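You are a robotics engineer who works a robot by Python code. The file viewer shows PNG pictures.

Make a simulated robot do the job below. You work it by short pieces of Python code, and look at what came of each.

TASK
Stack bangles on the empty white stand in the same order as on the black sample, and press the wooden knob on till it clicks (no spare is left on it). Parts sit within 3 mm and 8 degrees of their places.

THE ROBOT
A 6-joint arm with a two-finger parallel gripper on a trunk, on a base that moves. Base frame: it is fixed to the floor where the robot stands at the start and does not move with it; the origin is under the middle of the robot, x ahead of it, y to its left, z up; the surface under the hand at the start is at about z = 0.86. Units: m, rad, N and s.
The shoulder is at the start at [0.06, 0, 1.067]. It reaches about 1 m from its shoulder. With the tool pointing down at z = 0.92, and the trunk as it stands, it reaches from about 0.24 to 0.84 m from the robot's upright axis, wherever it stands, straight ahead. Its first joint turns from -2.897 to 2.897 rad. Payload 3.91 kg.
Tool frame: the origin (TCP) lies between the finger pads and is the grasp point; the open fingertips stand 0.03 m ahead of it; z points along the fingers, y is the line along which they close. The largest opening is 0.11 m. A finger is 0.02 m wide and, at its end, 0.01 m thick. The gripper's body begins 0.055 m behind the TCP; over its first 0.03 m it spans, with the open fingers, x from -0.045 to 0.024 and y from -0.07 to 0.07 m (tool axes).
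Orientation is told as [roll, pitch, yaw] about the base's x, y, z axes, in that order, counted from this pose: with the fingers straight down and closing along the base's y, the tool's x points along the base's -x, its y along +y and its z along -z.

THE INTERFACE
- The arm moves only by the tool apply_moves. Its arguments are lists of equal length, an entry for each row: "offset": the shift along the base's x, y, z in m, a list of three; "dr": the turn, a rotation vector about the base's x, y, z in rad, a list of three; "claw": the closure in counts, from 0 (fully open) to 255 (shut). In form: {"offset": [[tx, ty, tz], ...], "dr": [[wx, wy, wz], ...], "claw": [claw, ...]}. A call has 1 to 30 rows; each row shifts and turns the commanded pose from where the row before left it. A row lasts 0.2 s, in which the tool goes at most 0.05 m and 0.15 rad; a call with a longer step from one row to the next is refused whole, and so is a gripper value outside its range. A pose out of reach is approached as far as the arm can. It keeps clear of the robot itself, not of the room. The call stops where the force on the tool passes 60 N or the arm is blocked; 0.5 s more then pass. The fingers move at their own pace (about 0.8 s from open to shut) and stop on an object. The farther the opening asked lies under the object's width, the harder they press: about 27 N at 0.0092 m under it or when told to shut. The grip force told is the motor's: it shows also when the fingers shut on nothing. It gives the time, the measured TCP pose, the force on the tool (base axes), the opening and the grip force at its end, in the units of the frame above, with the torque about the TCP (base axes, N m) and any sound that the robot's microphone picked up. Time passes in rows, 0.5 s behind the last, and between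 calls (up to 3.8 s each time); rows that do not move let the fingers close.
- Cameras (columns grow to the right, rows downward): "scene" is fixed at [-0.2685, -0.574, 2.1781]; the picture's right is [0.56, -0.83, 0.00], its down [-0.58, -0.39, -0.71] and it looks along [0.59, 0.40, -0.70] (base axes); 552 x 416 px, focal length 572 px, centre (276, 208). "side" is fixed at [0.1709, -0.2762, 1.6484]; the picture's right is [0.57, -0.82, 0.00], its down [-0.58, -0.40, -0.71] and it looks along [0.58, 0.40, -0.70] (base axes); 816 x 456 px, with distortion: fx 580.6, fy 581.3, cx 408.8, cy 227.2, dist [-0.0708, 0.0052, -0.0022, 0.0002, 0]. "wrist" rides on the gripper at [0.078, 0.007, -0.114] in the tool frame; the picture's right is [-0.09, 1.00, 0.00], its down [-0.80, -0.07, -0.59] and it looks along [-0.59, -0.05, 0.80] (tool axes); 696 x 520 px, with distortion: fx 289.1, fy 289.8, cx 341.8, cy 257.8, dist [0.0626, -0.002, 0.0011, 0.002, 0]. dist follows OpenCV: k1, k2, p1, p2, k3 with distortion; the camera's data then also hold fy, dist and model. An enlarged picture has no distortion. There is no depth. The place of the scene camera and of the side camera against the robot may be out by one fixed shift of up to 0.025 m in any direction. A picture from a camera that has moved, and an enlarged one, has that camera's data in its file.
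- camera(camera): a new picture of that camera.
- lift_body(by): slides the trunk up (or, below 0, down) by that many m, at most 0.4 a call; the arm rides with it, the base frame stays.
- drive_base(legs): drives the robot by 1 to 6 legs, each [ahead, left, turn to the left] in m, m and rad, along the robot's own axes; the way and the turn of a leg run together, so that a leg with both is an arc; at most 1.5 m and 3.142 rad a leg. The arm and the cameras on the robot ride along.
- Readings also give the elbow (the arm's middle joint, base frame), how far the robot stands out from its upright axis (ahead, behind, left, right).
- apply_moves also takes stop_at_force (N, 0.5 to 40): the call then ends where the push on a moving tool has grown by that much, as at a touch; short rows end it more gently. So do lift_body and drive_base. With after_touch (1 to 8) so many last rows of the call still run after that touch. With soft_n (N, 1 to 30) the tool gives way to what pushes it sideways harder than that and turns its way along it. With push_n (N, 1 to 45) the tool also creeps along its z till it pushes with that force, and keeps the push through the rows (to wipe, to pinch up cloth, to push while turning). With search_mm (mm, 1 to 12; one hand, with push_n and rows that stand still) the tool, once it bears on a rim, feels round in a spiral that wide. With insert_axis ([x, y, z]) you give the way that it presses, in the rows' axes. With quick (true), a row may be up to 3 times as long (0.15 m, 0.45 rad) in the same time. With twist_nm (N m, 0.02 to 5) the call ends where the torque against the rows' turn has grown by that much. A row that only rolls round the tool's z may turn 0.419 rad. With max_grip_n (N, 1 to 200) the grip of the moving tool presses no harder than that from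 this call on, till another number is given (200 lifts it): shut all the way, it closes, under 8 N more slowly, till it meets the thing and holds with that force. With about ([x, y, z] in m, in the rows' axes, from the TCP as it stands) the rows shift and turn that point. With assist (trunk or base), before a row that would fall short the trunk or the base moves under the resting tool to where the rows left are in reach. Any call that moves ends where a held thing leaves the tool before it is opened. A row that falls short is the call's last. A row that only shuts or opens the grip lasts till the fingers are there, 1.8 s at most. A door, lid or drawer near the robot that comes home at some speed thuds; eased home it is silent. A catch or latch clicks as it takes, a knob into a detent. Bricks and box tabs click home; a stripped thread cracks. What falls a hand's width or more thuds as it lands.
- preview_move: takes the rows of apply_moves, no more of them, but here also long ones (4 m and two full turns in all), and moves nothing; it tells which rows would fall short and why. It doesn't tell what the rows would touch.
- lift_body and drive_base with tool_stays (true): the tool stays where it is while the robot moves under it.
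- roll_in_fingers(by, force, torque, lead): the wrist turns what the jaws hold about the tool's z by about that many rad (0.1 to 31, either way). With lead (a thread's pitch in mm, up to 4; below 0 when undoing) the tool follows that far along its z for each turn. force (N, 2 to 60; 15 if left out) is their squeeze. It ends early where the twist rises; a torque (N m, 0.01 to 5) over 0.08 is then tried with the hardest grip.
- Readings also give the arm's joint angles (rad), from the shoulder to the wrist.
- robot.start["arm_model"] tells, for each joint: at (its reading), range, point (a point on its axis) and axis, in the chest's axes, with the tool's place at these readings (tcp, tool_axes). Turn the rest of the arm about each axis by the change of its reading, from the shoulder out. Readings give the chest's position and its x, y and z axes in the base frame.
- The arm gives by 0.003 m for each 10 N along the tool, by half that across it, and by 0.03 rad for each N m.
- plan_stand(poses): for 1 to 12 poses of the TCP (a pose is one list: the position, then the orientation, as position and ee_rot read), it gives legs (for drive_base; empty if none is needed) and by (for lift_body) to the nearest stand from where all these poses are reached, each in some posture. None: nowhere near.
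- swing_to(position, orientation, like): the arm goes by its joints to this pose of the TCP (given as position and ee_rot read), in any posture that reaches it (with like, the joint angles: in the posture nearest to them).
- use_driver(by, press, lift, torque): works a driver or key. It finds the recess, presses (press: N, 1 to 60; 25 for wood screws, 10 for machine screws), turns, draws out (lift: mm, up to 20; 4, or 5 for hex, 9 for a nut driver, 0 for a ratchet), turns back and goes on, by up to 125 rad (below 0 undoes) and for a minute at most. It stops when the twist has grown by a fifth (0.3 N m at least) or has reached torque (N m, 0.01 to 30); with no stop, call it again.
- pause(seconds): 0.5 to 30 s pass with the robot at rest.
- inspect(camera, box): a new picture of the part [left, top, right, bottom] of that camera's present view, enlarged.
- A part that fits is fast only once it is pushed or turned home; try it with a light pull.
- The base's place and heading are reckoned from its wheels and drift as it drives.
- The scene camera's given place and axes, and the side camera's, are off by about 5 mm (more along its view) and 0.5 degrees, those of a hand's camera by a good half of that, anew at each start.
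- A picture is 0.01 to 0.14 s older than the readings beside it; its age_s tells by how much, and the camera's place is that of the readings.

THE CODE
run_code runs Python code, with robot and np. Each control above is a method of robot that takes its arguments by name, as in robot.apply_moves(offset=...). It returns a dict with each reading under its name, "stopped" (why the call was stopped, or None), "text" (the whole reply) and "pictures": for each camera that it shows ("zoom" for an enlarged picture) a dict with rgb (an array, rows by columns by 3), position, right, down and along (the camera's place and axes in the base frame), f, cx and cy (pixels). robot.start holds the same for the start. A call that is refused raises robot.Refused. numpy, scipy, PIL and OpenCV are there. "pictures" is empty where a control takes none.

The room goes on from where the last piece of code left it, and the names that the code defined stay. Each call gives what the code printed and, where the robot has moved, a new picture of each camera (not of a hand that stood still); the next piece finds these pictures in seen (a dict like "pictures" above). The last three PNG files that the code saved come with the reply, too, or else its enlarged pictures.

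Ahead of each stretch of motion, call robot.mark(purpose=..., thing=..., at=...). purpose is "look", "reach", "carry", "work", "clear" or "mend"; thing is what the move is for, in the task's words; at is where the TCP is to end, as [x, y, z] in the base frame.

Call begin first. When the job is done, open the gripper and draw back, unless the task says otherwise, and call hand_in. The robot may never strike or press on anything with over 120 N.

Request:
begin()

```text
The code runs in /workdir/runs/start0.
time_s: 0.0
position: [0.4676, 0.373, 1.2219]
ee_rot: [-0.003, 0.001, 0.002]
contact_force: [0.8, -1.0, 0.6]
wrist_torque: [-0.01, 0.0, -0.01]
gripper_width: 0.1102
finger_force: 0.0
joint angles: [-0.859, 0.559, 0.0, 0.955, 0.0, 1.627, 0.859]
elbow: [0.1824, 0.14, 1.4569]
trunk travel left (down, up): [-0.482, 0.058]
robot x, y, heading: [0.0027, -0.0002, 0.001]
stands out: [0.519, 0.28, 0.464, 0.28]
chest position: [-0.0, 0.001, 1.0664]
chest axes: [[1.0, 0.0, -0.0007], [0.0, 1.0, -0.0013], [0.0007, 0.0013, 1.0]]
at 0 s; pictures: scene, wrist, side
```

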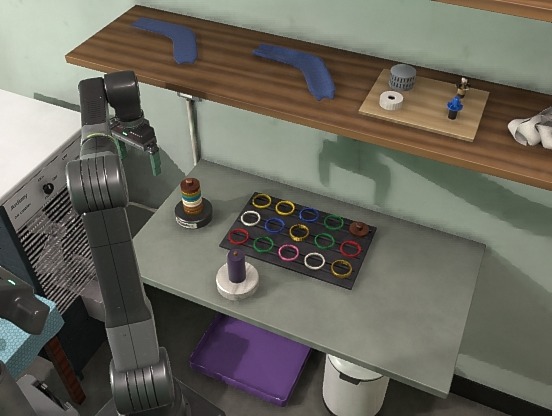

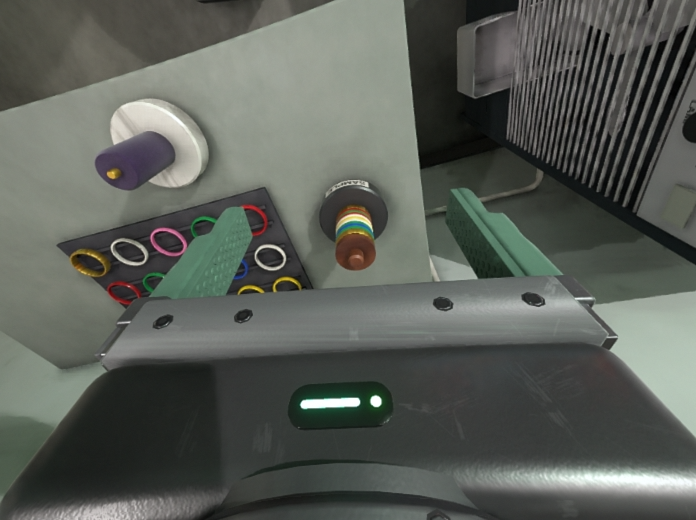

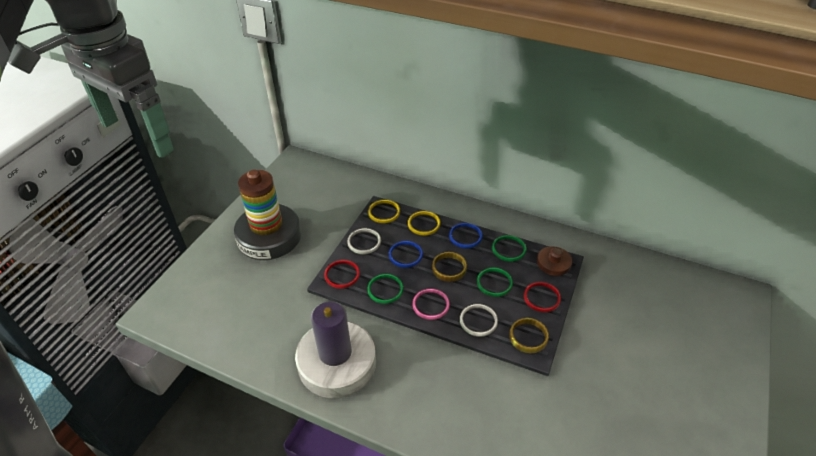

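```python
from PIL import Image
import cv2
print(robot.start.keys())
print(robot.start['arm_model'])
for k,v in robot.start['pictures'].items():
    print(k,{a:b for a,b in v.items() if a!='rgb'})
Z={}
def zoom(name,cam,box):
    r=robot.inspect(camera=cam,box=box)
    p=r['pictures']['zoom']; Z[name]=p
    Image.fromarray(p['rgb']).save(name+'.png')
    print(name,p['rgb'].shape,{a:b for a,b in p.items() if a!='rgb'})
    return p
zoom('s_sample','side',[215,160,325,270])
zoom('w_sample','wrist',[300,170,410,280])
zoom('s_tray','side',[300,180,600,380])
```

```text
dict_keys(['stopped', 'text', 'time_s', 'position', 'ee_rot', 'contact_force', 'wrist_torque', 'gripper_width', 'finger_force', 'joint angles', 'elbow', 'trunk travel left (down, up)', 'robot x, y, heading', 'stands out', 'chest position', 'chest axes', 'pictures', 'arm_model'])
{'at': [-0.85853, 0.55868, 0.0, 0.95522, 0.00017, 1.62734, 0.85853], 'range': [[-2.86234, 2.86234], [-1.46608, 2.05949], [0.0, 0.0], [0.03491, 2.6529], [-2.86234, 2.86234], [-2.00713, 2.00713], [-3.00197, 3.00197]], 'point': [[0.0594, -0.0011, -0.1798], [0.0592, -0.0014, 0.0002], [0.1038, 0.0502, 0.1096], [0.1802, 0.1386, 0.3915], [0.2573, 0.2278, 0.3483], [0.4663, 0.3703, 0.3626], [0.4663, 0.3704, 0.2926]], 'axis': [[0.0007, 0.0013, -1.0], [-0.7569, 0.6535, 0.0003], [0.0, 0.0, 0.0], [-0.7569, 0.6535, 0.0003], [0.6524, 0.7556, 0.0583], [-0.7569, 0.6535, 0.0004], [0.0008, 0.0016, -1.0]], 'slides': [False, False, False, False, False, False, False], 'tcp': [0.4664, 0.3706, 0.1576], 'tool_axes': [[-1.0, 0.0, -0.0008], [0.0, 1.0, 0.0016], [0.0008, 0.0016, -1.0]]}
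scene {'position': array([-0.2685, -0.574 ,  2.1781]), 'right': array([ 0.5603, -0.8283,  0.    ]), 'down': array([-0.5822, -0.3938, -0.7113]), 'along': array([ 0.5892,  0.3985, -0.7029]), 'f': 571.5, 'cx': 276.0, 'cy': 208.0, 'age_s': 0.048}
wrist {'position': array([0.3915, 0.3818, 1.3361]), 'right': array([ 8.840e-02,  9.961e-01, -7.000e-04]), 'down': array([ 0.8016, -0.0708,  0.5937]), 'along': array([ 0.5914, -0.053 , -0.8046]), 'f': 289.1, 'cx': 341.8, 'cy': 257.8, 'fy': 289.8, 'dist': array([ 0.0626, -0.002 ,  0.0011,  0.002 ,  0.    ]), 'model': 'radial', 'age_s': 0.047}
side {'position': array([ 0.1709, -0.2762,  1.6484]), 'right': array([ 0.5692, -0.8222,  0.    ]), 'down': array([-0.5791, -0.4009, -0.7099]), 'along': array([ 0.5837,  0.4041, -0.7043]), 'f': 580.6, 'cx': 408.8, 'cy': 227.2, 'fy': 581.3, 'dist': array([-0.0708,  0.0052, -0.0022,  0.0002,  0.    ]), 'model': 'radial', 'age_s': 0.026}
s_sample (453, 816, 3) {'position': array([ 0.1709, -0.2762,  1.6484]), 'right': array([ 0.5692, -0.8222,  0.    ]), 'down': array([-0.5791, -0.4009, -0.7099]), 'along': array([ 0.5837,  0.4041, -0.7043]), 'f': 2371.5, 'cx': 978.7, 'cy': 275.7, 'age_s': 0.026}
w_sample (517, 696, 3) {'position': array([0.3915, 0.3818, 1.3361]), 'right': array([ 8.840e-02,  9.961e-01, -7.000e-04]), 'down': array([ 0.8016, -0.0708,  0.5937]), 'along': array([ 0.5914, -0.053 , -0.8046]), 'f': 1368.6, 'cx': 286.2, 'cy': 412.4, 'age_s': 0.047}
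s_tray (453, 816, 3) {'position': array([ 0.1709, -0.2762,  1.6484]), 'right': array([ 0.5692, -0.8222,  0.    ]), 'down': array([-0.5791, -0.4009, -0.7099]), 'along': array([ 0.5837,  0.4041, -0.7043]), 'f': 1299.1, 'cx': 313.9, 'cy': 105.8, 'age_s': 0.026}
at 0 s; pictures: s_sample.png, w_sample.png, s_tray.png
```

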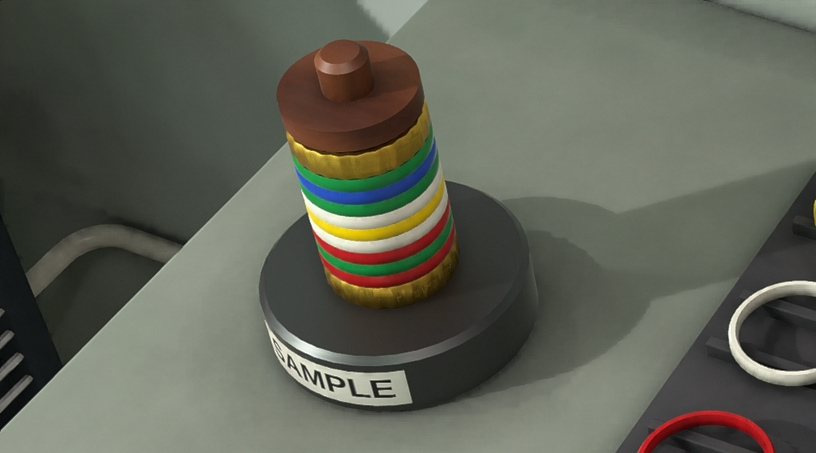

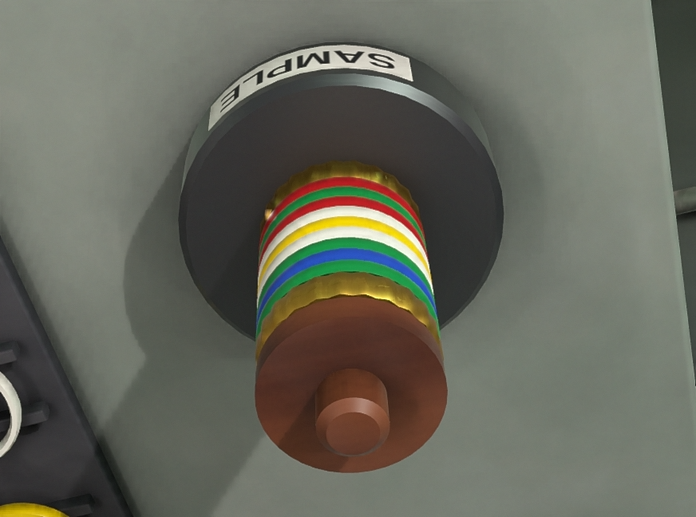

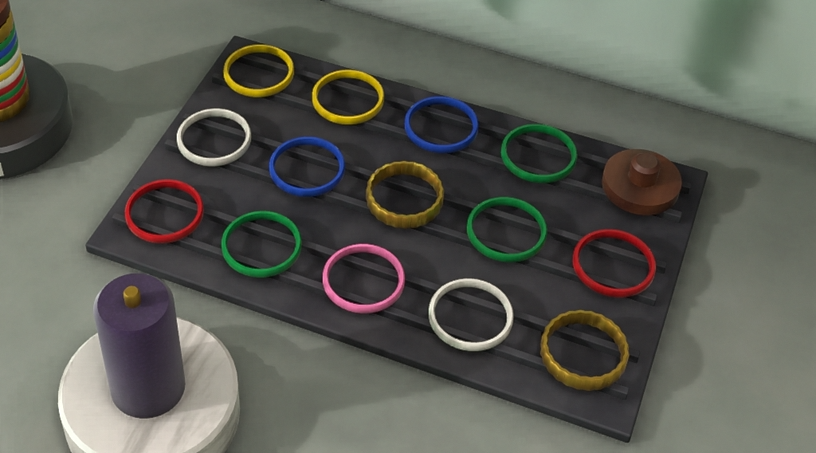

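```python
zoom('s_sample2','side',[225,165,300,240])
zoom('s_stand','side',[285,295,390,400])
zoom('s_knob','side',[480,225,600,300])
```

```text
s_sample2 (453, 816, 3) {'position': array([ 0.1709, -0.2762,  1.6484]), 'right': array([ 0.5692, -0.8222,  0.    ]), 'down': array([-0.5791, -0.4009, -0.7099]), 'along': array([ 0.5837,  0.4041, -0.7043]), 'f': 3481.9, 'cx': 1290.6, 'cy': 374.5, 'age_s': 0.026}
s_stand (453, 816, 3) {'position': array([ 0.1709, -0.2762,  1.6484]), 'right': array([ 0.5692, -0.8222,  0.    ]), 'down': array([-0.5791, -0.4009, -0.7099]), 'along': array([ 0.5837,  0.4041, -0.7043]), 'f': 2460.8, 'cx': 713.1, 'cy': -287.7, 'age_s': 0.026}
s_knob (453, 816, 3) {'position': array([ 0.1709, -0.2762,  1.6484]), 'right': array([ 0.5692, -0.8222,  0.    ]), 'down': array([-0.5791, -0.4009, -0.7099]), 'along': array([ 0.5837,  0.4041, -0.7043]), 'f': 3470.2, 'cx': -381.8, 'cy': 12.6, 'age_s': 0.026}
at 0 s; pictures: s_sample2.png, s_stand.png, s_knob.png
```

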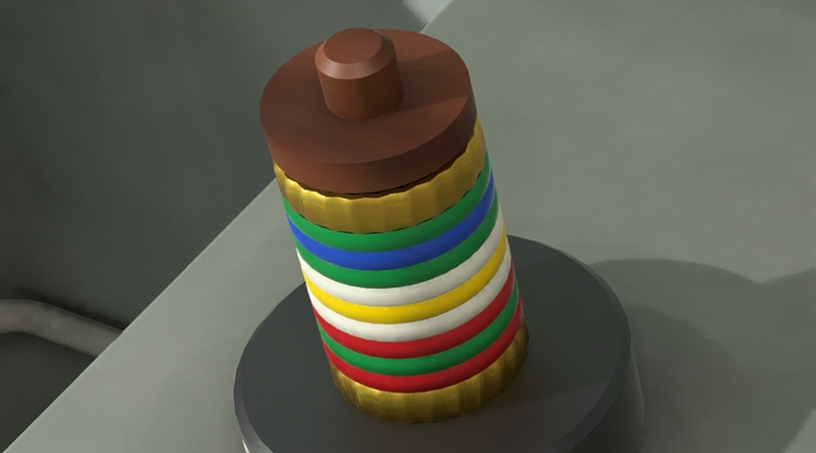

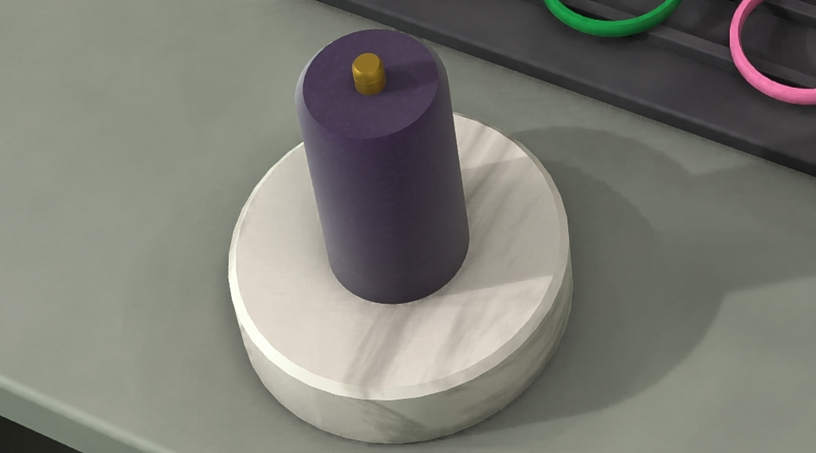

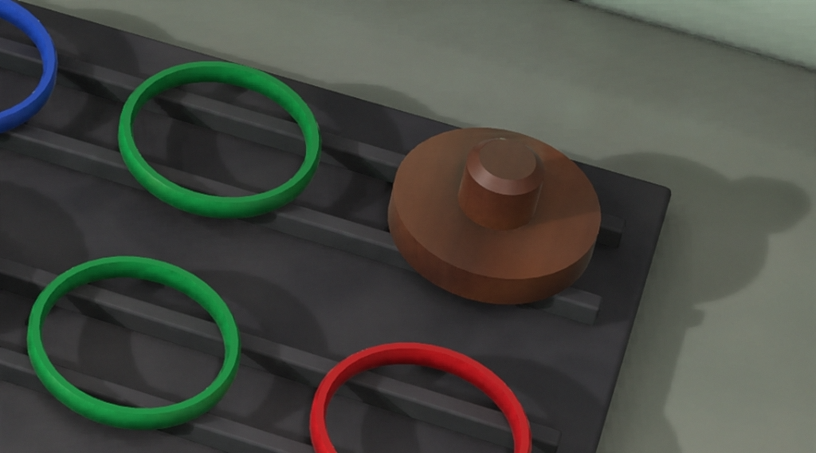

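```python
zoom('s_t1','side',[350,195,490,275])
zoom('s_t2','side',[315,245,460,325])
zoom('s_t3','side',[420,260,580,360])
```

```text
s_t1 (453, 816, 3) {'position': array([ 0.1709, -0.2762,  1.6484]), 'right': array([ 0.5692, -0.8222,  0.    ]), 'down': array([-0.5791, -0.4009, -0.7099]), 'along': array([ 0.5837,  0.4041, -0.7043]), 'f': 3281.1, 'cx': 344.3, 'cy': 181.7, 'age_s': 0.026}
s_t2 (453, 816, 3) {'position': array([ 0.1709, -0.2762,  1.6484]), 'right': array([ 0.5692, -0.8222,  0.    ]), 'down': array([-0.5791, -0.4009, -0.7099]), 'along': array([ 0.5837,  0.4041, -0.7043]), 'f': 3254.9, 'cx': 528.1, 'cy': -99.1, 'age_s': 0.026}
s_t3 (453, 816, 3) {'position': array([ 0.1709, -0.2762,  1.6484]), 'right': array([ 0.5692, -0.8222,  0.    ]), 'down': array([-0.5791, -0.4009, -0.7099]), 'along': array([ 0.5837,  0.4041, -0.7043]), 'f': 2589.4, 'cx': -3.0, 'cy': -146.2, 'age_s': 0.026}
at 0 s; pictures: s_t1.png, s_t2.png, s_t3.png
```

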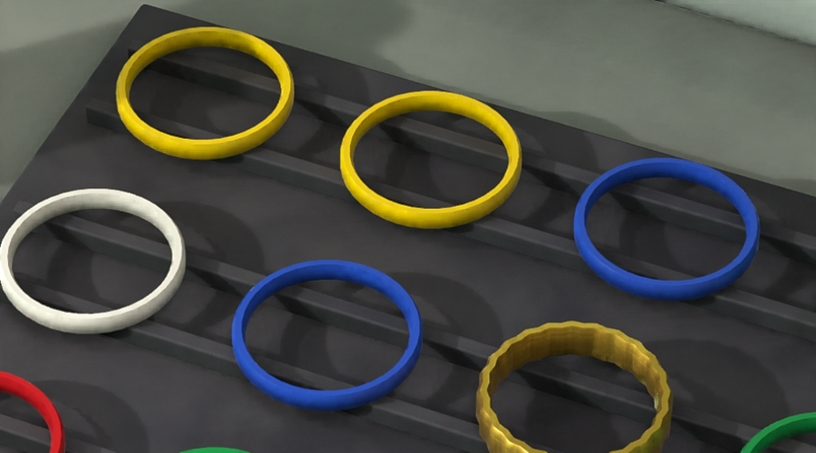

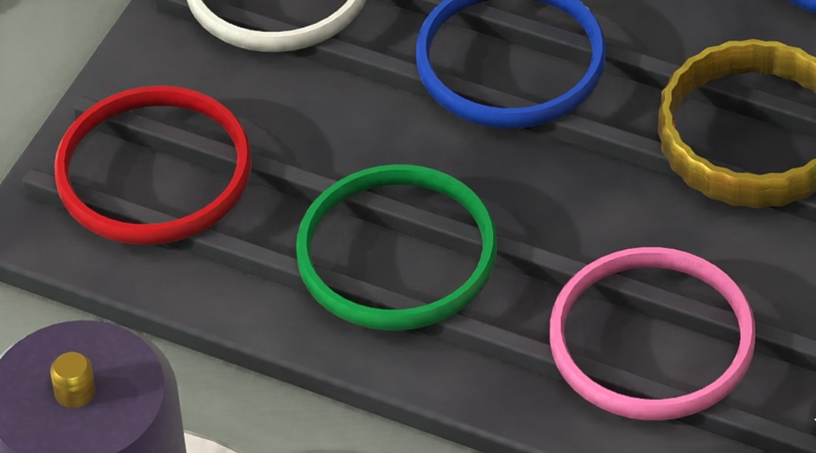

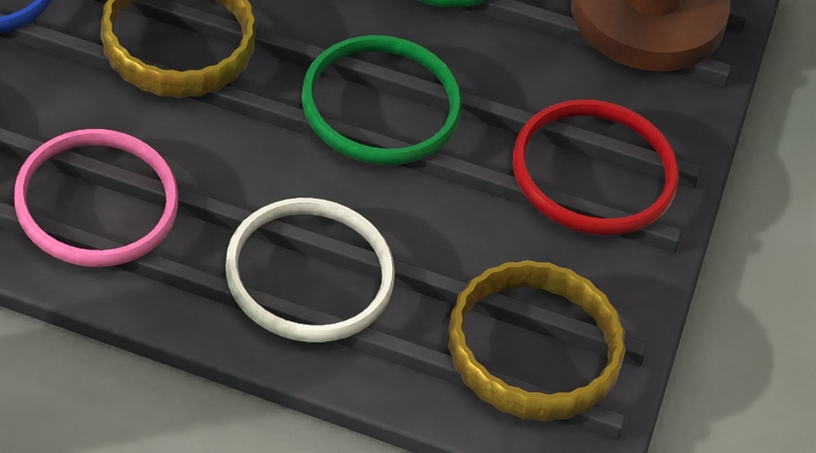

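```python
zoom('w_stand','wrist',[85,90,220,200])
zoom('w_tray','wrist',[50,170,320,320])
zoom('c_all','scene',[165,165,385,305])
```

```text
w_stand (517, 696, 3) {'position': array([0.3915, 0.3818, 1.3361]), 'right': array([ 8.840e-02,  9.961e-01, -7.000e-04]), 'down': array([ 0.8016, -0.0708,  0.5937]), 'along': array([ 0.5914, -0.053 , -0.8046]), 'f': 1390.3, 'cx': 1226.9, 'cy': 784.3, 'age_s': 0.047}
w_tray (517, 696, 3) {'position': array([0.3915, 0.3818, 1.3361]), 'right': array([ 8.840e-02,  9.961e-01, -7.000e-04]), 'down': array([ 0.8016, -0.0708,  0.5937]), 'along': array([ 0.5914, -0.053 , -0.8046]), 'f': 785.6, 'cx': 755.0, 'cy': 293.0, 'age_s': 0.047}
c_all (416, 552, 3) {'position': array([-0.2685, -0.574 ,  2.1781]), 'right': array([ 0.5603, -0.8283,  0.    ]), 'down': array([-0.5822, -0.3938, -0.7113]), 'along': array([ 0.5892,  0.3985, -0.7029]), 'f': 1433.9, 'cx': 278.5, 'cy': 140.3, 'age_s': 0.048}
at 0 s; pictures: w_stand.png, w_tray.png, c_all.png
```

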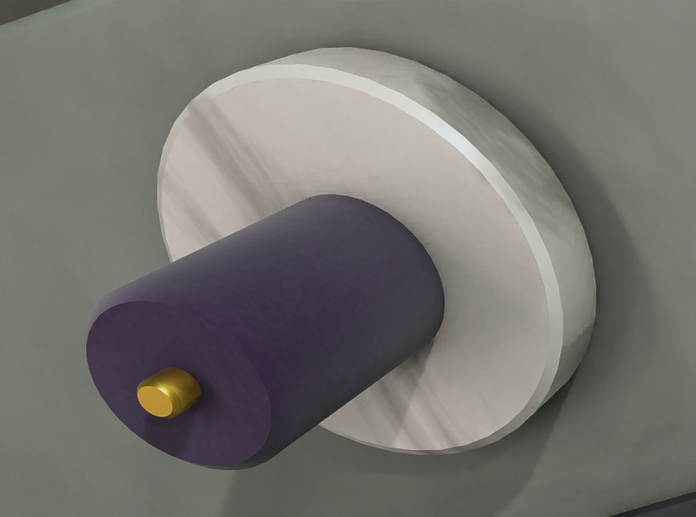

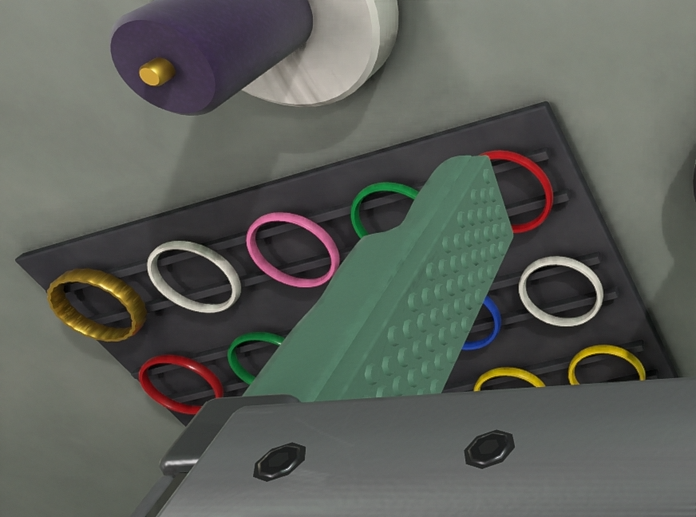

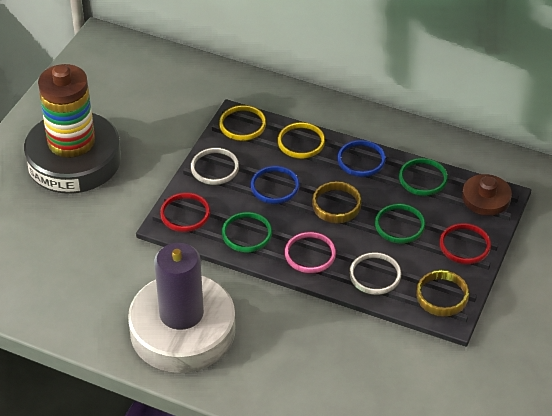

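```python
np.set_printoptions(precision=4,suppress=True,linewidth=160)
def ray(p,u,v):
    if 'dist' in p:
        K=np.array([[p['f'],0,p['cx']],[0,p['fy'],p['cy']],[0,0,1]])
        x,y=cv2.undistortPoints(np.array([[[u,v]]],float),K,np.array(p['dist']))[0,0]
    else:
        x,y=(u-p['cx'])/p['f'],(v-p['cy'])/p['f']
    d=x*np.array(p['right'])+y*np.array(p['down'])+np.array(p['along'])
    return np.array(p['position']),d/np.linalg.norm(d)
def onz(p,u,v,z):
    o,d=ray(p,u,v); return o+d*(z-o[2])/d[2]
def tri(*obs):
    A=np.zeros((3,3));b=np.zeros(3);R=[]
    for p,u,v in obs:
        o,d=ray(p,u,v);M=np.eye(3)-np.outer(d,d);A+=M;b+=M@o;R.append((M,o))
    X=np.linalg.solve(A,b)
    return X,np.array([np.linalg.norm(M@(X-o)) for M,o in R])
def proj(p,X):
    X=np.atleast_2d(X)-np.array(p['position'])
    x=X@np.array(p['right']);y=X@np.array(p['down']);z=X@np.array(p['along'])
    x=x/z;y=y/z
    if 'dist' in p:
        k1,k2,p1,p2,k3=p['dist'];r2=x*x+y*y;s=1+k1*r2+k2*r2**2+k3*r2**3
        x,y=x*s+2*p1*x*y+p2*(r2+2*x*x),y*s+p1*(r2+2*y*y)+2*p2*x*y
        return np.c_[p['f']*x+p['cx'],p['fy']*y+p['cy']]
    return np.c_[p['f']*x+p['cx'],p['f']*y+p['cy']]
print('peg',tri((Z['s_stand'],367,62),(Z['w_stand'],155,401)))
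print('rolltop',tri((Z['s_stand'],370,84),(Z['w_stand'],179,384)))
print('sampleknob',tri((Z['s_sample'],342,53),(Z['w_sample'],352,434)))
print('tray c1',tri((Z['s_tray'],87,246),(Z['w_tray'],546,103)))
print('tray c2',tri((Z['s_tray'],629,436),(Z['w_tray'],17,260)))
for n,a,b in [('gold',(584,349),(96,305)),('white',(470,315),(194,277)),('pink',(363,278),(293,250)),('white2',(213,137),(561,291))]:
    print(n,tri((Z['s_tray'],*a),(Z['w_tray'],*b)))
for a in [(87,246),(629,436),(707,172),(235,37)]: print(onz(Z['s_tray'],*a,0.866))
print(np.linalg.norm(onz(Z['s_t2'],297,247,.875)-onz(Z['s_t2'],497,247,.875)))
```

```text
peg (array([0.5044, 0.0977, 0.9968]), array([0.0067, 0.0067]))
rolltop (array([0.5039, 0.0974, 0.9858]), array([0.0066, 0.0066]))
sampleknob (array([0.646 , 0.3793, 1.0137]), array([0.0063, 0.0063]))
tray c1 (array([0.5861, 0.2298, 0.8636]), array([0.0077, 0.0077]))
tray c2 (array([ 0.671 , -0.1852,  0.8639]), array([0.0079, 0.0079]))
gold (array([ 0.7041, -0.1321,  0.8819]), array([0.0084, 0.0084]))
white (array([ 0.6877, -0.0506,  0.878 ]), array([0.0075, 0.0075]))
pink (array([0.6714, 0.031 , 0.8785]), array([0.0076, 0.0076]))
white2 (array([0.7227, 0.2104, 0.8785]), array([0.0074, 0.0074]))
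[0.5935 0.2292 0.866 ]
[ 0.679  -0.1853  0.866 ]
[ 0.9385 -0.1337  0.866 ]
[0.8513 0.2815 0.866 ]
0.06094273105449675
at 0 s; pictures: none, as the robot has not moved
```

```python
P0=robot.start['pictures']; sc=P0['scene']; sd=P0['side']
tb=[onz(sc,*a,0.86) for a in [(202,159),(486,244),(447,393),(145,278)]]
print('table',np.array(tb))
print('table side',[onz(sd,*a,0.86) for a in [(118,323),(290,146),(772,285),(395,450)]])
# wall plane
a,b=tb[0],tb[1]; t=(b-a)/np.linalg.norm(b-a); n=np.array([-t[1],t[0],0]); print(n)
for px in [(136,5),(330,52),(551,104)]:
    o,d=ray(sc,*px); s=((a-o)@n)/(d@n); print('shelf back',o+s*d)
for z in (1.3,1.35,1.4):
    print(z,[onz(sc,*px,z) for px in [(66,57),(300,120),(551,186)]],[onz(sd,*px,z) for px in [(480,0),(815,68)]])
print('purple',[onz(sc,*px,0.05) for px in [(190,360),(283,402),(310,352)]])
print('bin',[onz(sc,355,372,z) for z in (0.25,0.3,0.35)])
for nme,px in [('knob',(642,180)),('g',(538,153)),('b',(441,124)),('y',(348,97))]: print(nme,onz(Z['s_tray'],*px,0.88))
yaw=0.204
poses=[[0.88,-0.09,0.91,0,0,yaw],[0.88,-0.09,1.05,0,0,yaw],[0.86,-0.01,0.9,0,0,yaw],[0.504,0.098,0.94,0,0,yaw],[0.504,0.098,1.08,0,0,yaw]]
print(robot.plan_stand(poses=poses)['text'])
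zoom('s_hand','side',[50,30,200,170])
zoom('c_floor','scene',[60,260,420,416])
```

```text
table [[ 0.8949  0.5338  0.86  ]
 [ 1.0685 -0.4518  0.86  ]
 [ 0.5344 -0.5413  0.86  ]
 [ 0.3813  0.3272  0.86  ]]
table side [array([0.357 , 0.4479, 0.86  ]), array([0.8851, 0.5439, 0.86  ]), array([ 1.0738, -0.4457,  0.86  ]), array([ 0.4485, -0.0604,  0.86  ])]
[0.9848 0.1734 0.    ]
shelf back [0.8653 0.7019 1.4032]
shelf back [0.9732 0.089  1.3895]
shelf back [ 1.0725 -0.4745  1.381 ]
1.3 [array([0.6474, 0.8019, 1.3   ]), array([0.7709, 0.054 , 1.3   ]), array([ 0.877 , -0.5544,  1.3   ])] [array([0.8957, 0.1019, 1.3   ]), array([ 0.9765, -0.3324,  1.3   ])]
1.35 [array([0.5953, 0.7236, 1.35  ]), array([0.7117, 0.0182, 1.35  ]), array([ 0.8118, -0.5555,  1.35  ])] [array([0.7917, 0.0476, 1.35  ]), array([ 0.8609, -0.3243,  1.35  ])]
1.4 [array([0.5431, 0.6452, 1.4   ]), array([ 0.6525, -0.0175,  1.4   ]), array([ 0.7465, -0.5566,  1.4   ])] [array([ 0.6877, -0.0066,  1.4   ]), array([ 0.7453, -0.3163,  1.4   ])]
purple [array([0.5665, 0.4241, 0.05  ]), array([ 0.6294, -0.0001,  0.05  ]), array([0.8794, 0.0291, 0.05  ])]
bin [array([ 0.7935, -0.2105,  0.25  ]), array([ 0.7659, -0.2199,  0.3   ]), array([ 0.7384, -0.2294,  0.35  ])]
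knob [ 0.8872 -0.0972  0.88  ]
g [ 0.8664 -0.0155  0.88  ]
b [0.85  0.066 0.88 ]
y [0.8328 0.147  0.88  ]
legs: [[0.225, -0.15, 0.0]]
by: 0.0
s_hand (453, 816, 3) {'position': array([ 0.1709, -0.2762,  1.6484]), 'right': array([ 0.5692, -0.8222,  0.    ]), 'down': array([-0.5791, -0.4009, -0.7099]), 'along': array([ 0.5837,  0.4041, -0.7043]), 'f': 1801.3, 'cx': 1311.8, 'cy': 630.9, 'age_s': 0.026}
c_floor (416, 552, 3) {'position': array([-0.2685, -0.574 ,  2.1781]), 'right': array([ 0.5603, -0.8283,  0.    ]), 'down': array([-0.5822, -0.3938, -0.7113]), 'along': array([ 0.5892,  0.3985, -0.7029]), 'f': 876.3, 'cx': 331.2, 'cy': 97.1, 'age_s': 0.048}
at 0 s; pictures: scene, wrist, side, s_hand.png, c_floor.png
```

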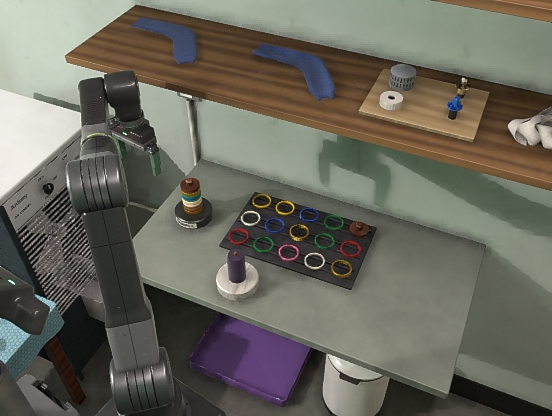

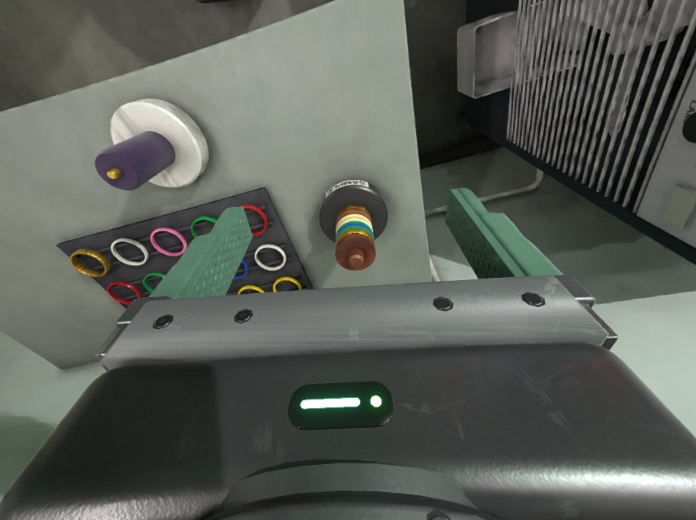

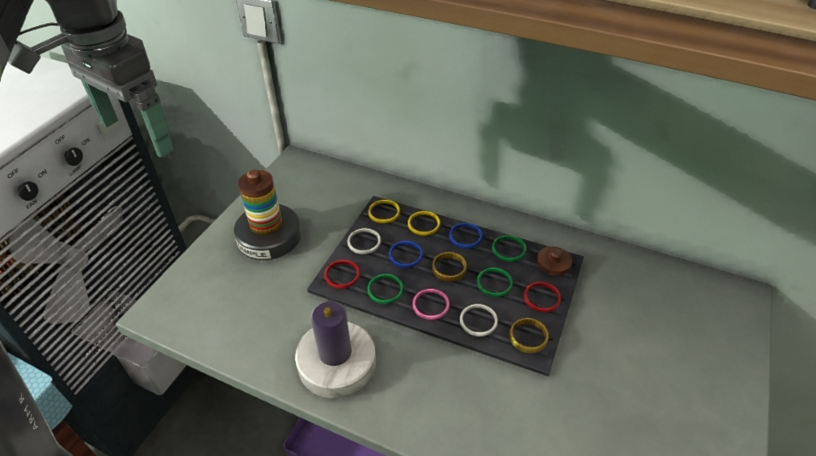

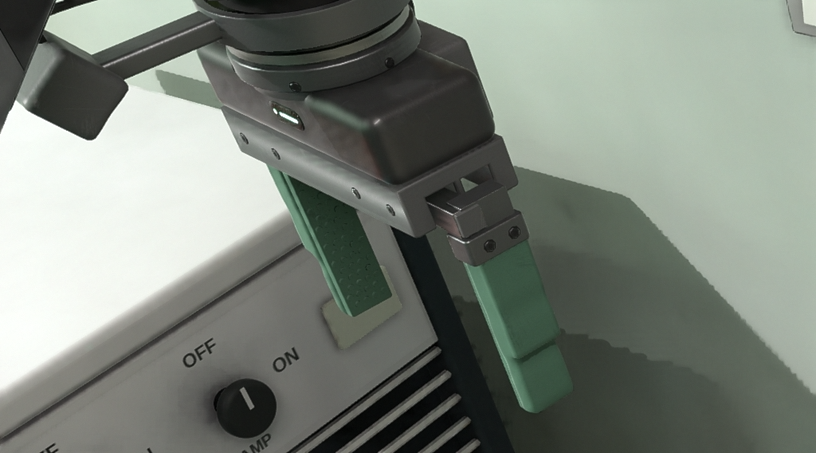

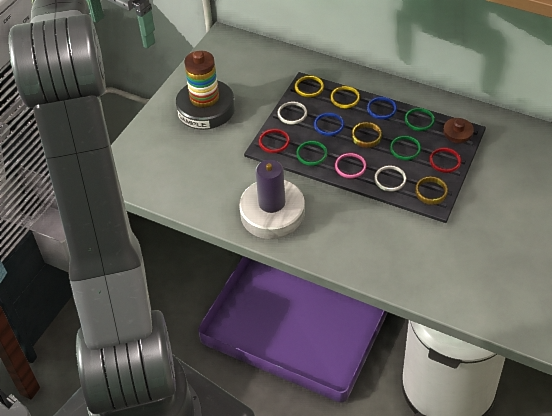

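```python
robot.mark(purpose='reach',thing='bangles and wooden knob on the tray',at=[0.4676,0.373,1.2219])
r=robot.drive_base(legs=[[0.11,0,0]],tool_stays=True)
print(r['text']); last=r
```

```text
time_s: 2.8
position: [0.4703, 0.3732, 1.2223]
ee_rot: [-0.003, 0.002, 0.0]
contact_force: [0.2, -0.1, -0.7]
wrist_torque: [0.01, 0.0, 0.04]
gripper_width: 0.1102
finger_force: 0.1
joint angles: [-1.033, 0.38, 0.0, 1.208, 0.0, 1.555, 1.033]
elbow: [0.2284, 0.0955, 1.4815]
trunk travel left (down, up): [-0.482, 0.058]
robot x, y, heading: [0.1133, 0.0009, 0.003]
stands out: [0.408, 0.28, 0.451, 0.28]
chest position: [0.1117, 0.001, 1.0659]
chest axes: [[1.0, -0.0008, -0.0007], [0.0008, 1.0, -0.0011], [0.0007, 0.0011, 1.0]]
at 3 s; pictures: scene, wrist, side
```

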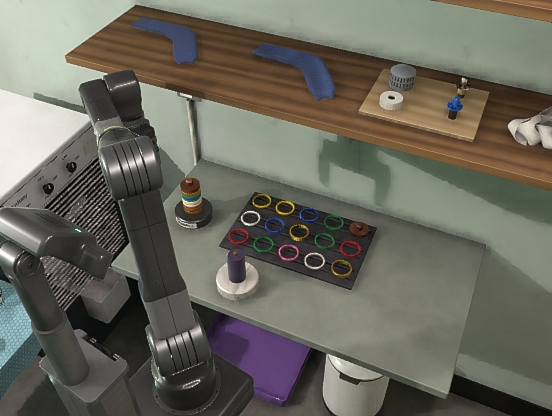

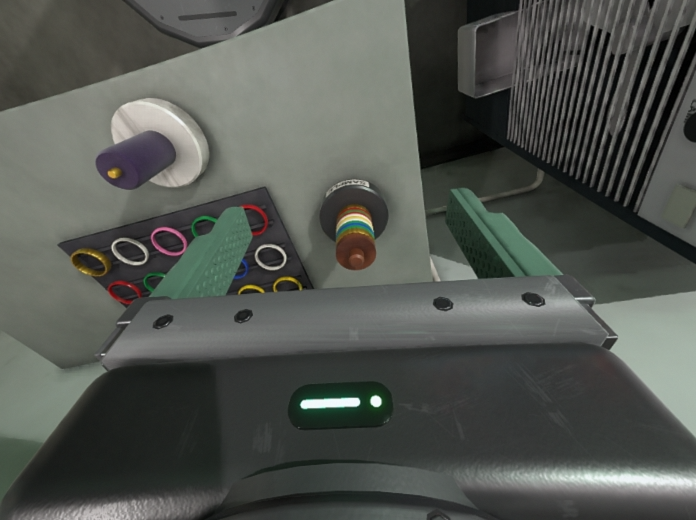

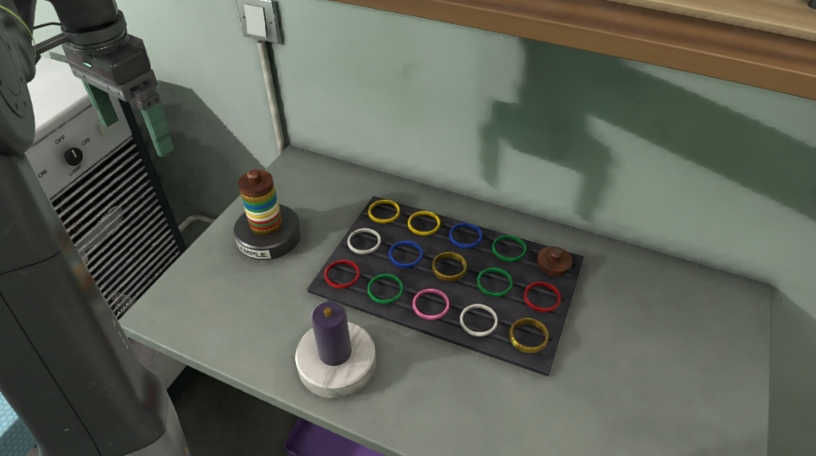

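```python
from scipy.spatial.transform import Rotation as Rot
from scipy.optimize import least_squares
def zoom(name,cam,box,save=True):
    r=robot.inspect(camera=cam,box=box)
    p=r['pictures']['zoom']; p['cam']=cam; p['tcp']=np.array(last['position']); p['rot']=np.array(last['ee_rot']); p['w']=last['gripper_width']; Z[name]=p
    if save: Image.fromarray(p['rgb']).save(name+'.png')
    return p
def full(name,cam):
    p=robot.camera(camera=cam)['pictures'][cam]; p['cam']=cam; p['tcp']=np.array(last['position']); p['rot']=np.array(last['ee_rot']); p['w']=last['gripper_width']; Z[name]=p; return p
zoom('A_stand','wrist',[85,90,220,200],False); zoom('A_tray','wrist',[50,170,320,320],False); zoom('A_sample','wrist',[300,170,410,280],False); full('A','wrist')
zoom('A_hand','side',[50,30,200,170],False)
def claw(w): return int(round(255*(1-w/0.11)))
def brief(r):
    print('pos',np.array(r['position']),'rot',np.array(r['ee_rot']),'F',r['contact_force'],'T',r['wrist_torque'],'w',r['gripper_width'],'g',r['finger_force'],'stop',r['stopped'],'t',r['time_s'])
    known=('time_s','position','ee_rot','contact_force','wrist_torque','gripper_width','finger_force','joint angles','elbow','trunk travel','robot x','stands out','chest')
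    for l in r['text'].split('\n'):
        if not l.startswith(known): print('  >',l)
def rounded(pts,rad):
    pts=[np.array(p,float) for p in pts]; out=[pts[0]]
    rad=np.broadcast_to(rad,(max(len(pts)-2,1),))
    for i in range(1,len(pts)-1):
        a,b,c=out[-1],pts[i],pts[i+1]
        la,lc=np.linalg.norm(a-b),np.linalg.norm(c-b)
        p=b+(a-b)/la*min(rad[i-1],la*0.95); q=b+(c-b)/lc*min(rad[i-1],lc*(0.95 if i==len(pts)-2 else 0.5))
        for t in np.linspace(0,1,15): out.append((1-t)**2*p+2*t*(1-t)*b+t*t*q)
    out.append(pts[-1]); return np.array(out)
def rows(pts,rad=0.04,v=0.04,acc=0.012,dec=0.008):
    C=rounded(pts,rad); s=np.r_[0,np.cumsum(np.linalg.norm(np.diff(C,axis=0),axis=1))]; L=s[-1]
    for n in range(1,31):
        i=np.arange(n); st=np.minimum(np.minimum((i+0.7)*acc,(n-i-0.4)*dec),v)
        if st.sum()>=L: break
    u=np.r_[0,np.cumsum(st)]/st.sum()
    Q=np.array([np.interp(u*L,s,C[:,k]) for k in range(3)]).T
    return Q,u
def go(pts,rot=None,c=None,rad=0.04,v=0.04,acc=0.012,dec=0.008,hold=0,start=None,**kw):
    global last,CL,cmd
    p0=np.array(last['position']) if start is None else np.array(start)
    Q,u=rows([p0]+list(pts),rad,v,acc,dec)
    off=np.diff(Q,axis=0); n=len(off)
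    rv=np.zeros(3) if rot is None else (Rot.from_euler('xyz',rot)*Rot.from_euler('xyz',last['ee_rot']).inv()).as_rotvec()
    dr=np.outer(np.diff(u),rv)
    if c is not None: CL=c
    off=np.r_[off,np.zeros((hold,3))]; dr=np.r_[dr,np.zeros((hold,3))]
    last=robot.apply_moves(offset=off.tolist(),dr=dr.tolist(),claw=[CL]*len(off),**kw)
    cmd=np.array(pts[-1],float)
    brief(last); return last
YAW=0.203; CL=0
robot.mark(purpose='reach',thing='first gold bangle',at=[0.52,0.115,1.085])
go([[0.52,0.115,1.085]],rot=[0,0,YAW],c=claw(0.075))
print(last['elbow'],last['joint angles'],last['chest position'])
full('B','wrist');
```

```text
pos [0.5181 0.113  1.0857] rot [-0.001  0.     0.199] F [0.0, -0.1, 0.1] T [0.05, 0.01, 0.0] w 0.0745 g 0.1 stop None t 5.7
  > joints allow a turn about the tool's z of: [2.618, -3.316]
[0.2219, 0.0249, 1.495] [-0.494, 0.25, 0.0, 1.78, 0.0, 1.108, 0.297] [0.1105, 0.0006, 1.0671]
at 6 s; pictures: scene, wrist, side, 021_zoom.png, 022_zoom.png, 024_zoom.png
```

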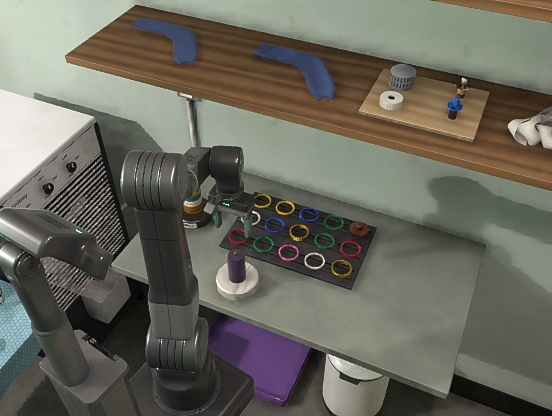

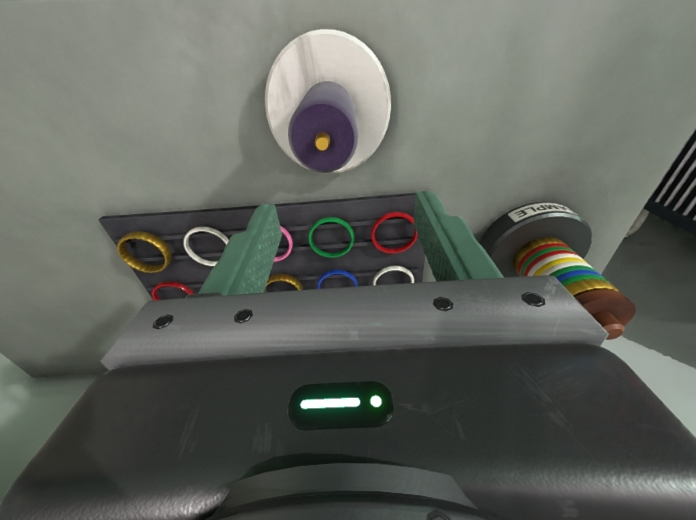

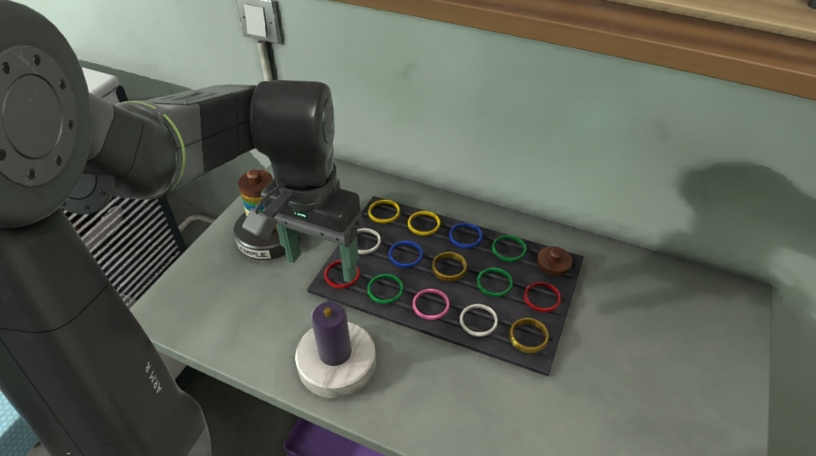

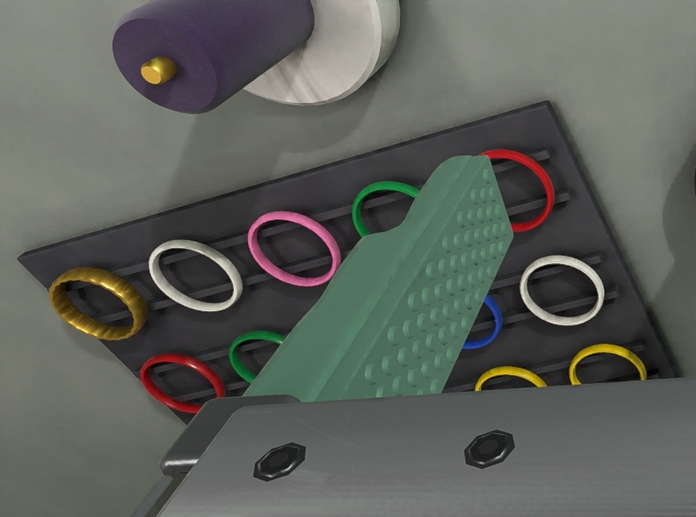

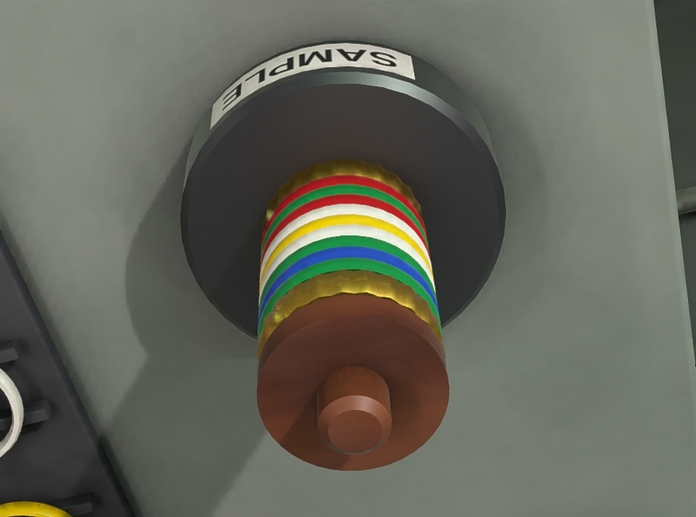

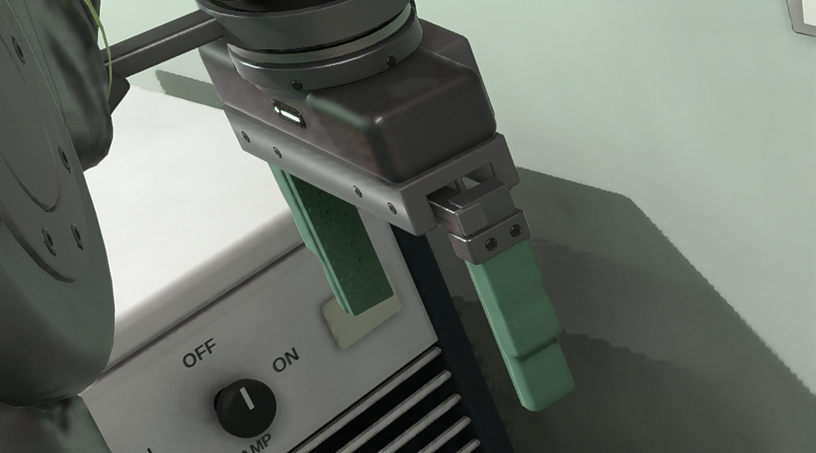

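```python
LOG=[(np.array([0.4703,0.3732,1.2223]),np.array([0.4703,0.3732,1.2223]),np.array([-0.003,0.002,0.])),(cmd.copy(),np.array(last['position']),np.array(last['ee_rot']))]
zoom('B_hand','side',[250,200,380,295],False)
zoom('B_sample','wrist',[480,195,645,345],False)
zoom('B_stand','wrist',[255,20,400,180])
zoom('B_l','wrist',[90,195,300,305])
zoom('B_r','wrist',[245,180,455,300]);
```

```text
at 6 s; pictures: B_stand.png, B_l.png, B_r.png
```

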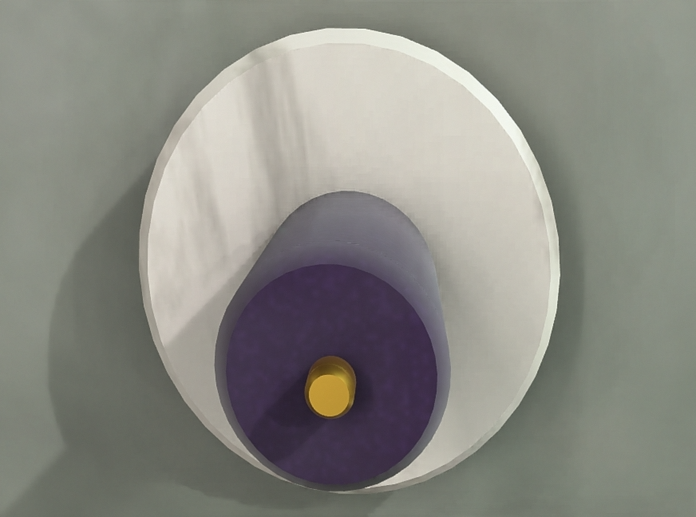

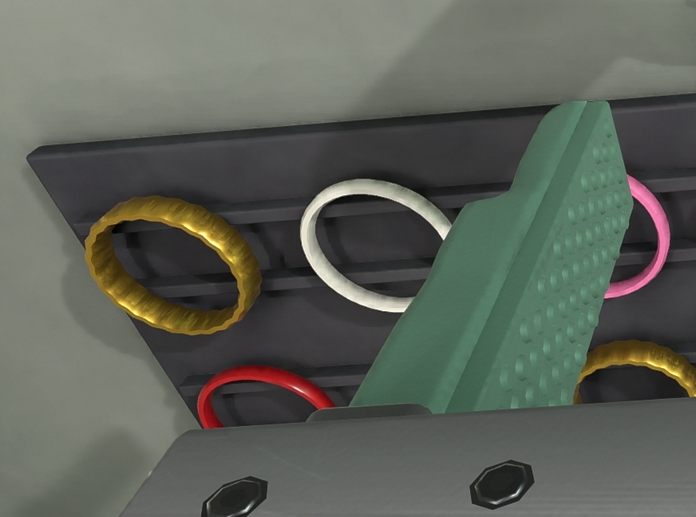

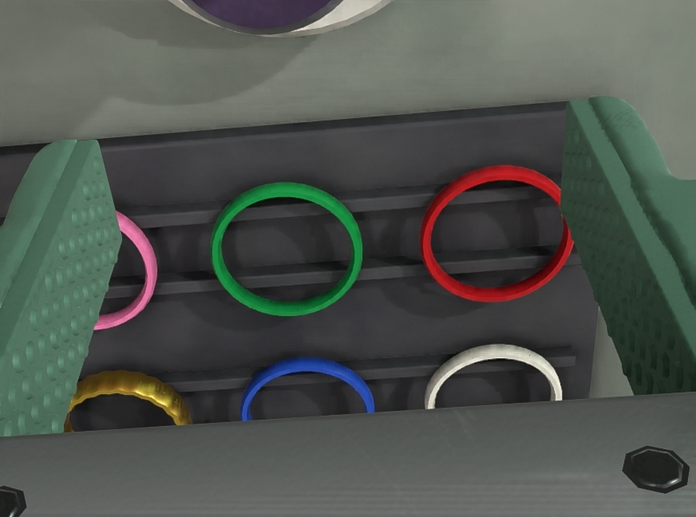

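```python
for n in ('B_hand','B_sample'): Image.fromarray(Z[n]['rgb']).save(n+'.png')
for n in ('A','B','B_stand'):
    p=Z[n]; R=Rot.from_euler('xyz',p['rot']).as_matrix()@np.diag([-1,1,-1])
    print(n,R.T@(p['position']-p['tcp']),R.T@p['right'],R.T@p['down'],R.T@p['along'])
```

```text
A [ 0.0785  0.006  -0.1143] [-0.089   0.996  -0.0005] [-0.8003 -0.0719 -0.5952] [-0.5929 -0.0526  0.8036]
B [ 0.0793  0.0067 -0.1137] [-0.0888  0.9961 -0.0022] [-0.7995 -0.0726 -0.5961] [-0.594  -0.051   0.8029]
B_stand [ 0.0793  0.0067 -0.1137] [-0.0888  0.9961 -0.0022] [-0.7995 -0.0726 -0.5961] [-0.594  -0.051   0.8029]
at 6 s; pictures: B_hand.png, B_sample.png
```

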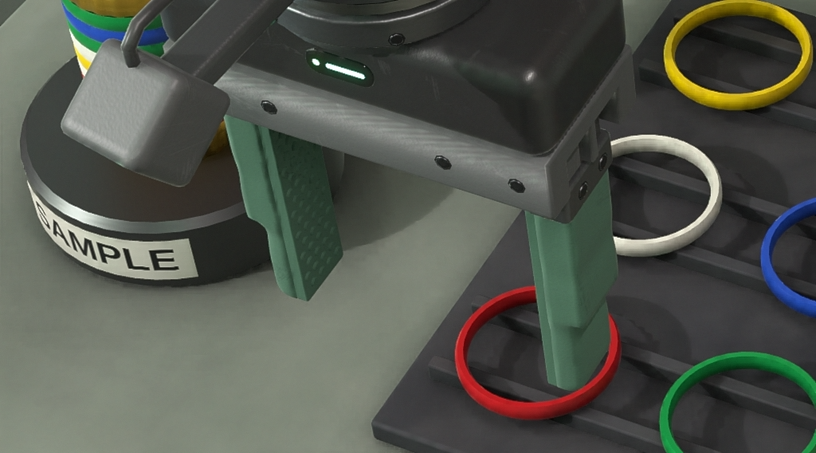

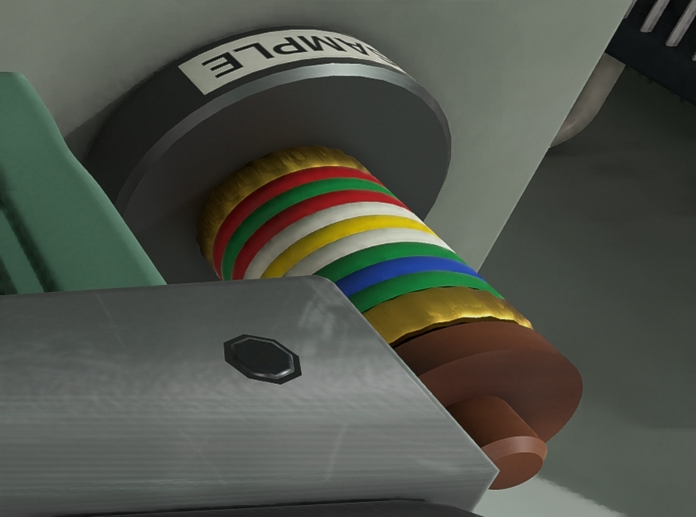

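```python
robot.mark(purpose='reach',thing='first gold bangle',at=[0.75,0.048,0.975])
go([[0.75,0.048,0.975]],start=cmd)
LOG.append((cmd.copy(),np.array(last['position']),np.array(last['ee_rot'])))
print(last['elbow'],last['joint angles'],last['chest position'])
full('C','wrist');
p=Z['C']; R=Rot.from_euler('xyz',p['rot']).as_matrix()@np.diag([-1,1,-1])
print(R.T@(p['position']-p['tcp']),R.T@p['right'],R.T@p['down'],R.T@p['along'])
for n in 'ABC': print(Z[n]['position'],Z[n]['right'],Z[n]['along'])
```

```text
pos [0.7477 0.0452 0.9761] rot [-0.001 -0.001  0.206] F [-0.2, 0.4, -0.3] T [0.01, 0.01, 0.0] w 0.0745 g 0.0 stop None t 9.1
  > joints allow a turn about the tool's z of: [2.967, -2.967]
[0.4452, 0.0547, 1.3982] [-0.192, 0.819, 0.0, 1.246, 0.002, 1.075, -0.014] [0.1105, 0.0003, 1.0662]
[ 0.0789  0.0073 -0.1155] [-0.0877  0.9962 -0.0022] [-0.8014 -0.072  -0.5937] [-0.5917 -0.0503  0.8046]
[0.392  0.3795 1.3367] [ 0.089   0.996  -0.0027] [ 0.5913 -0.055  -0.8046]
[0.439  0.104  1.1994] [-0.1099  0.994   0.0012] [ 0.5925  0.0666 -0.8028]
[0.6688 0.0363 1.0915] [-0.1179  0.9931  0.0013] [ 0.5904  0.0712 -0.804 ]
at 9 s; pictures: scene, wrist, side
```

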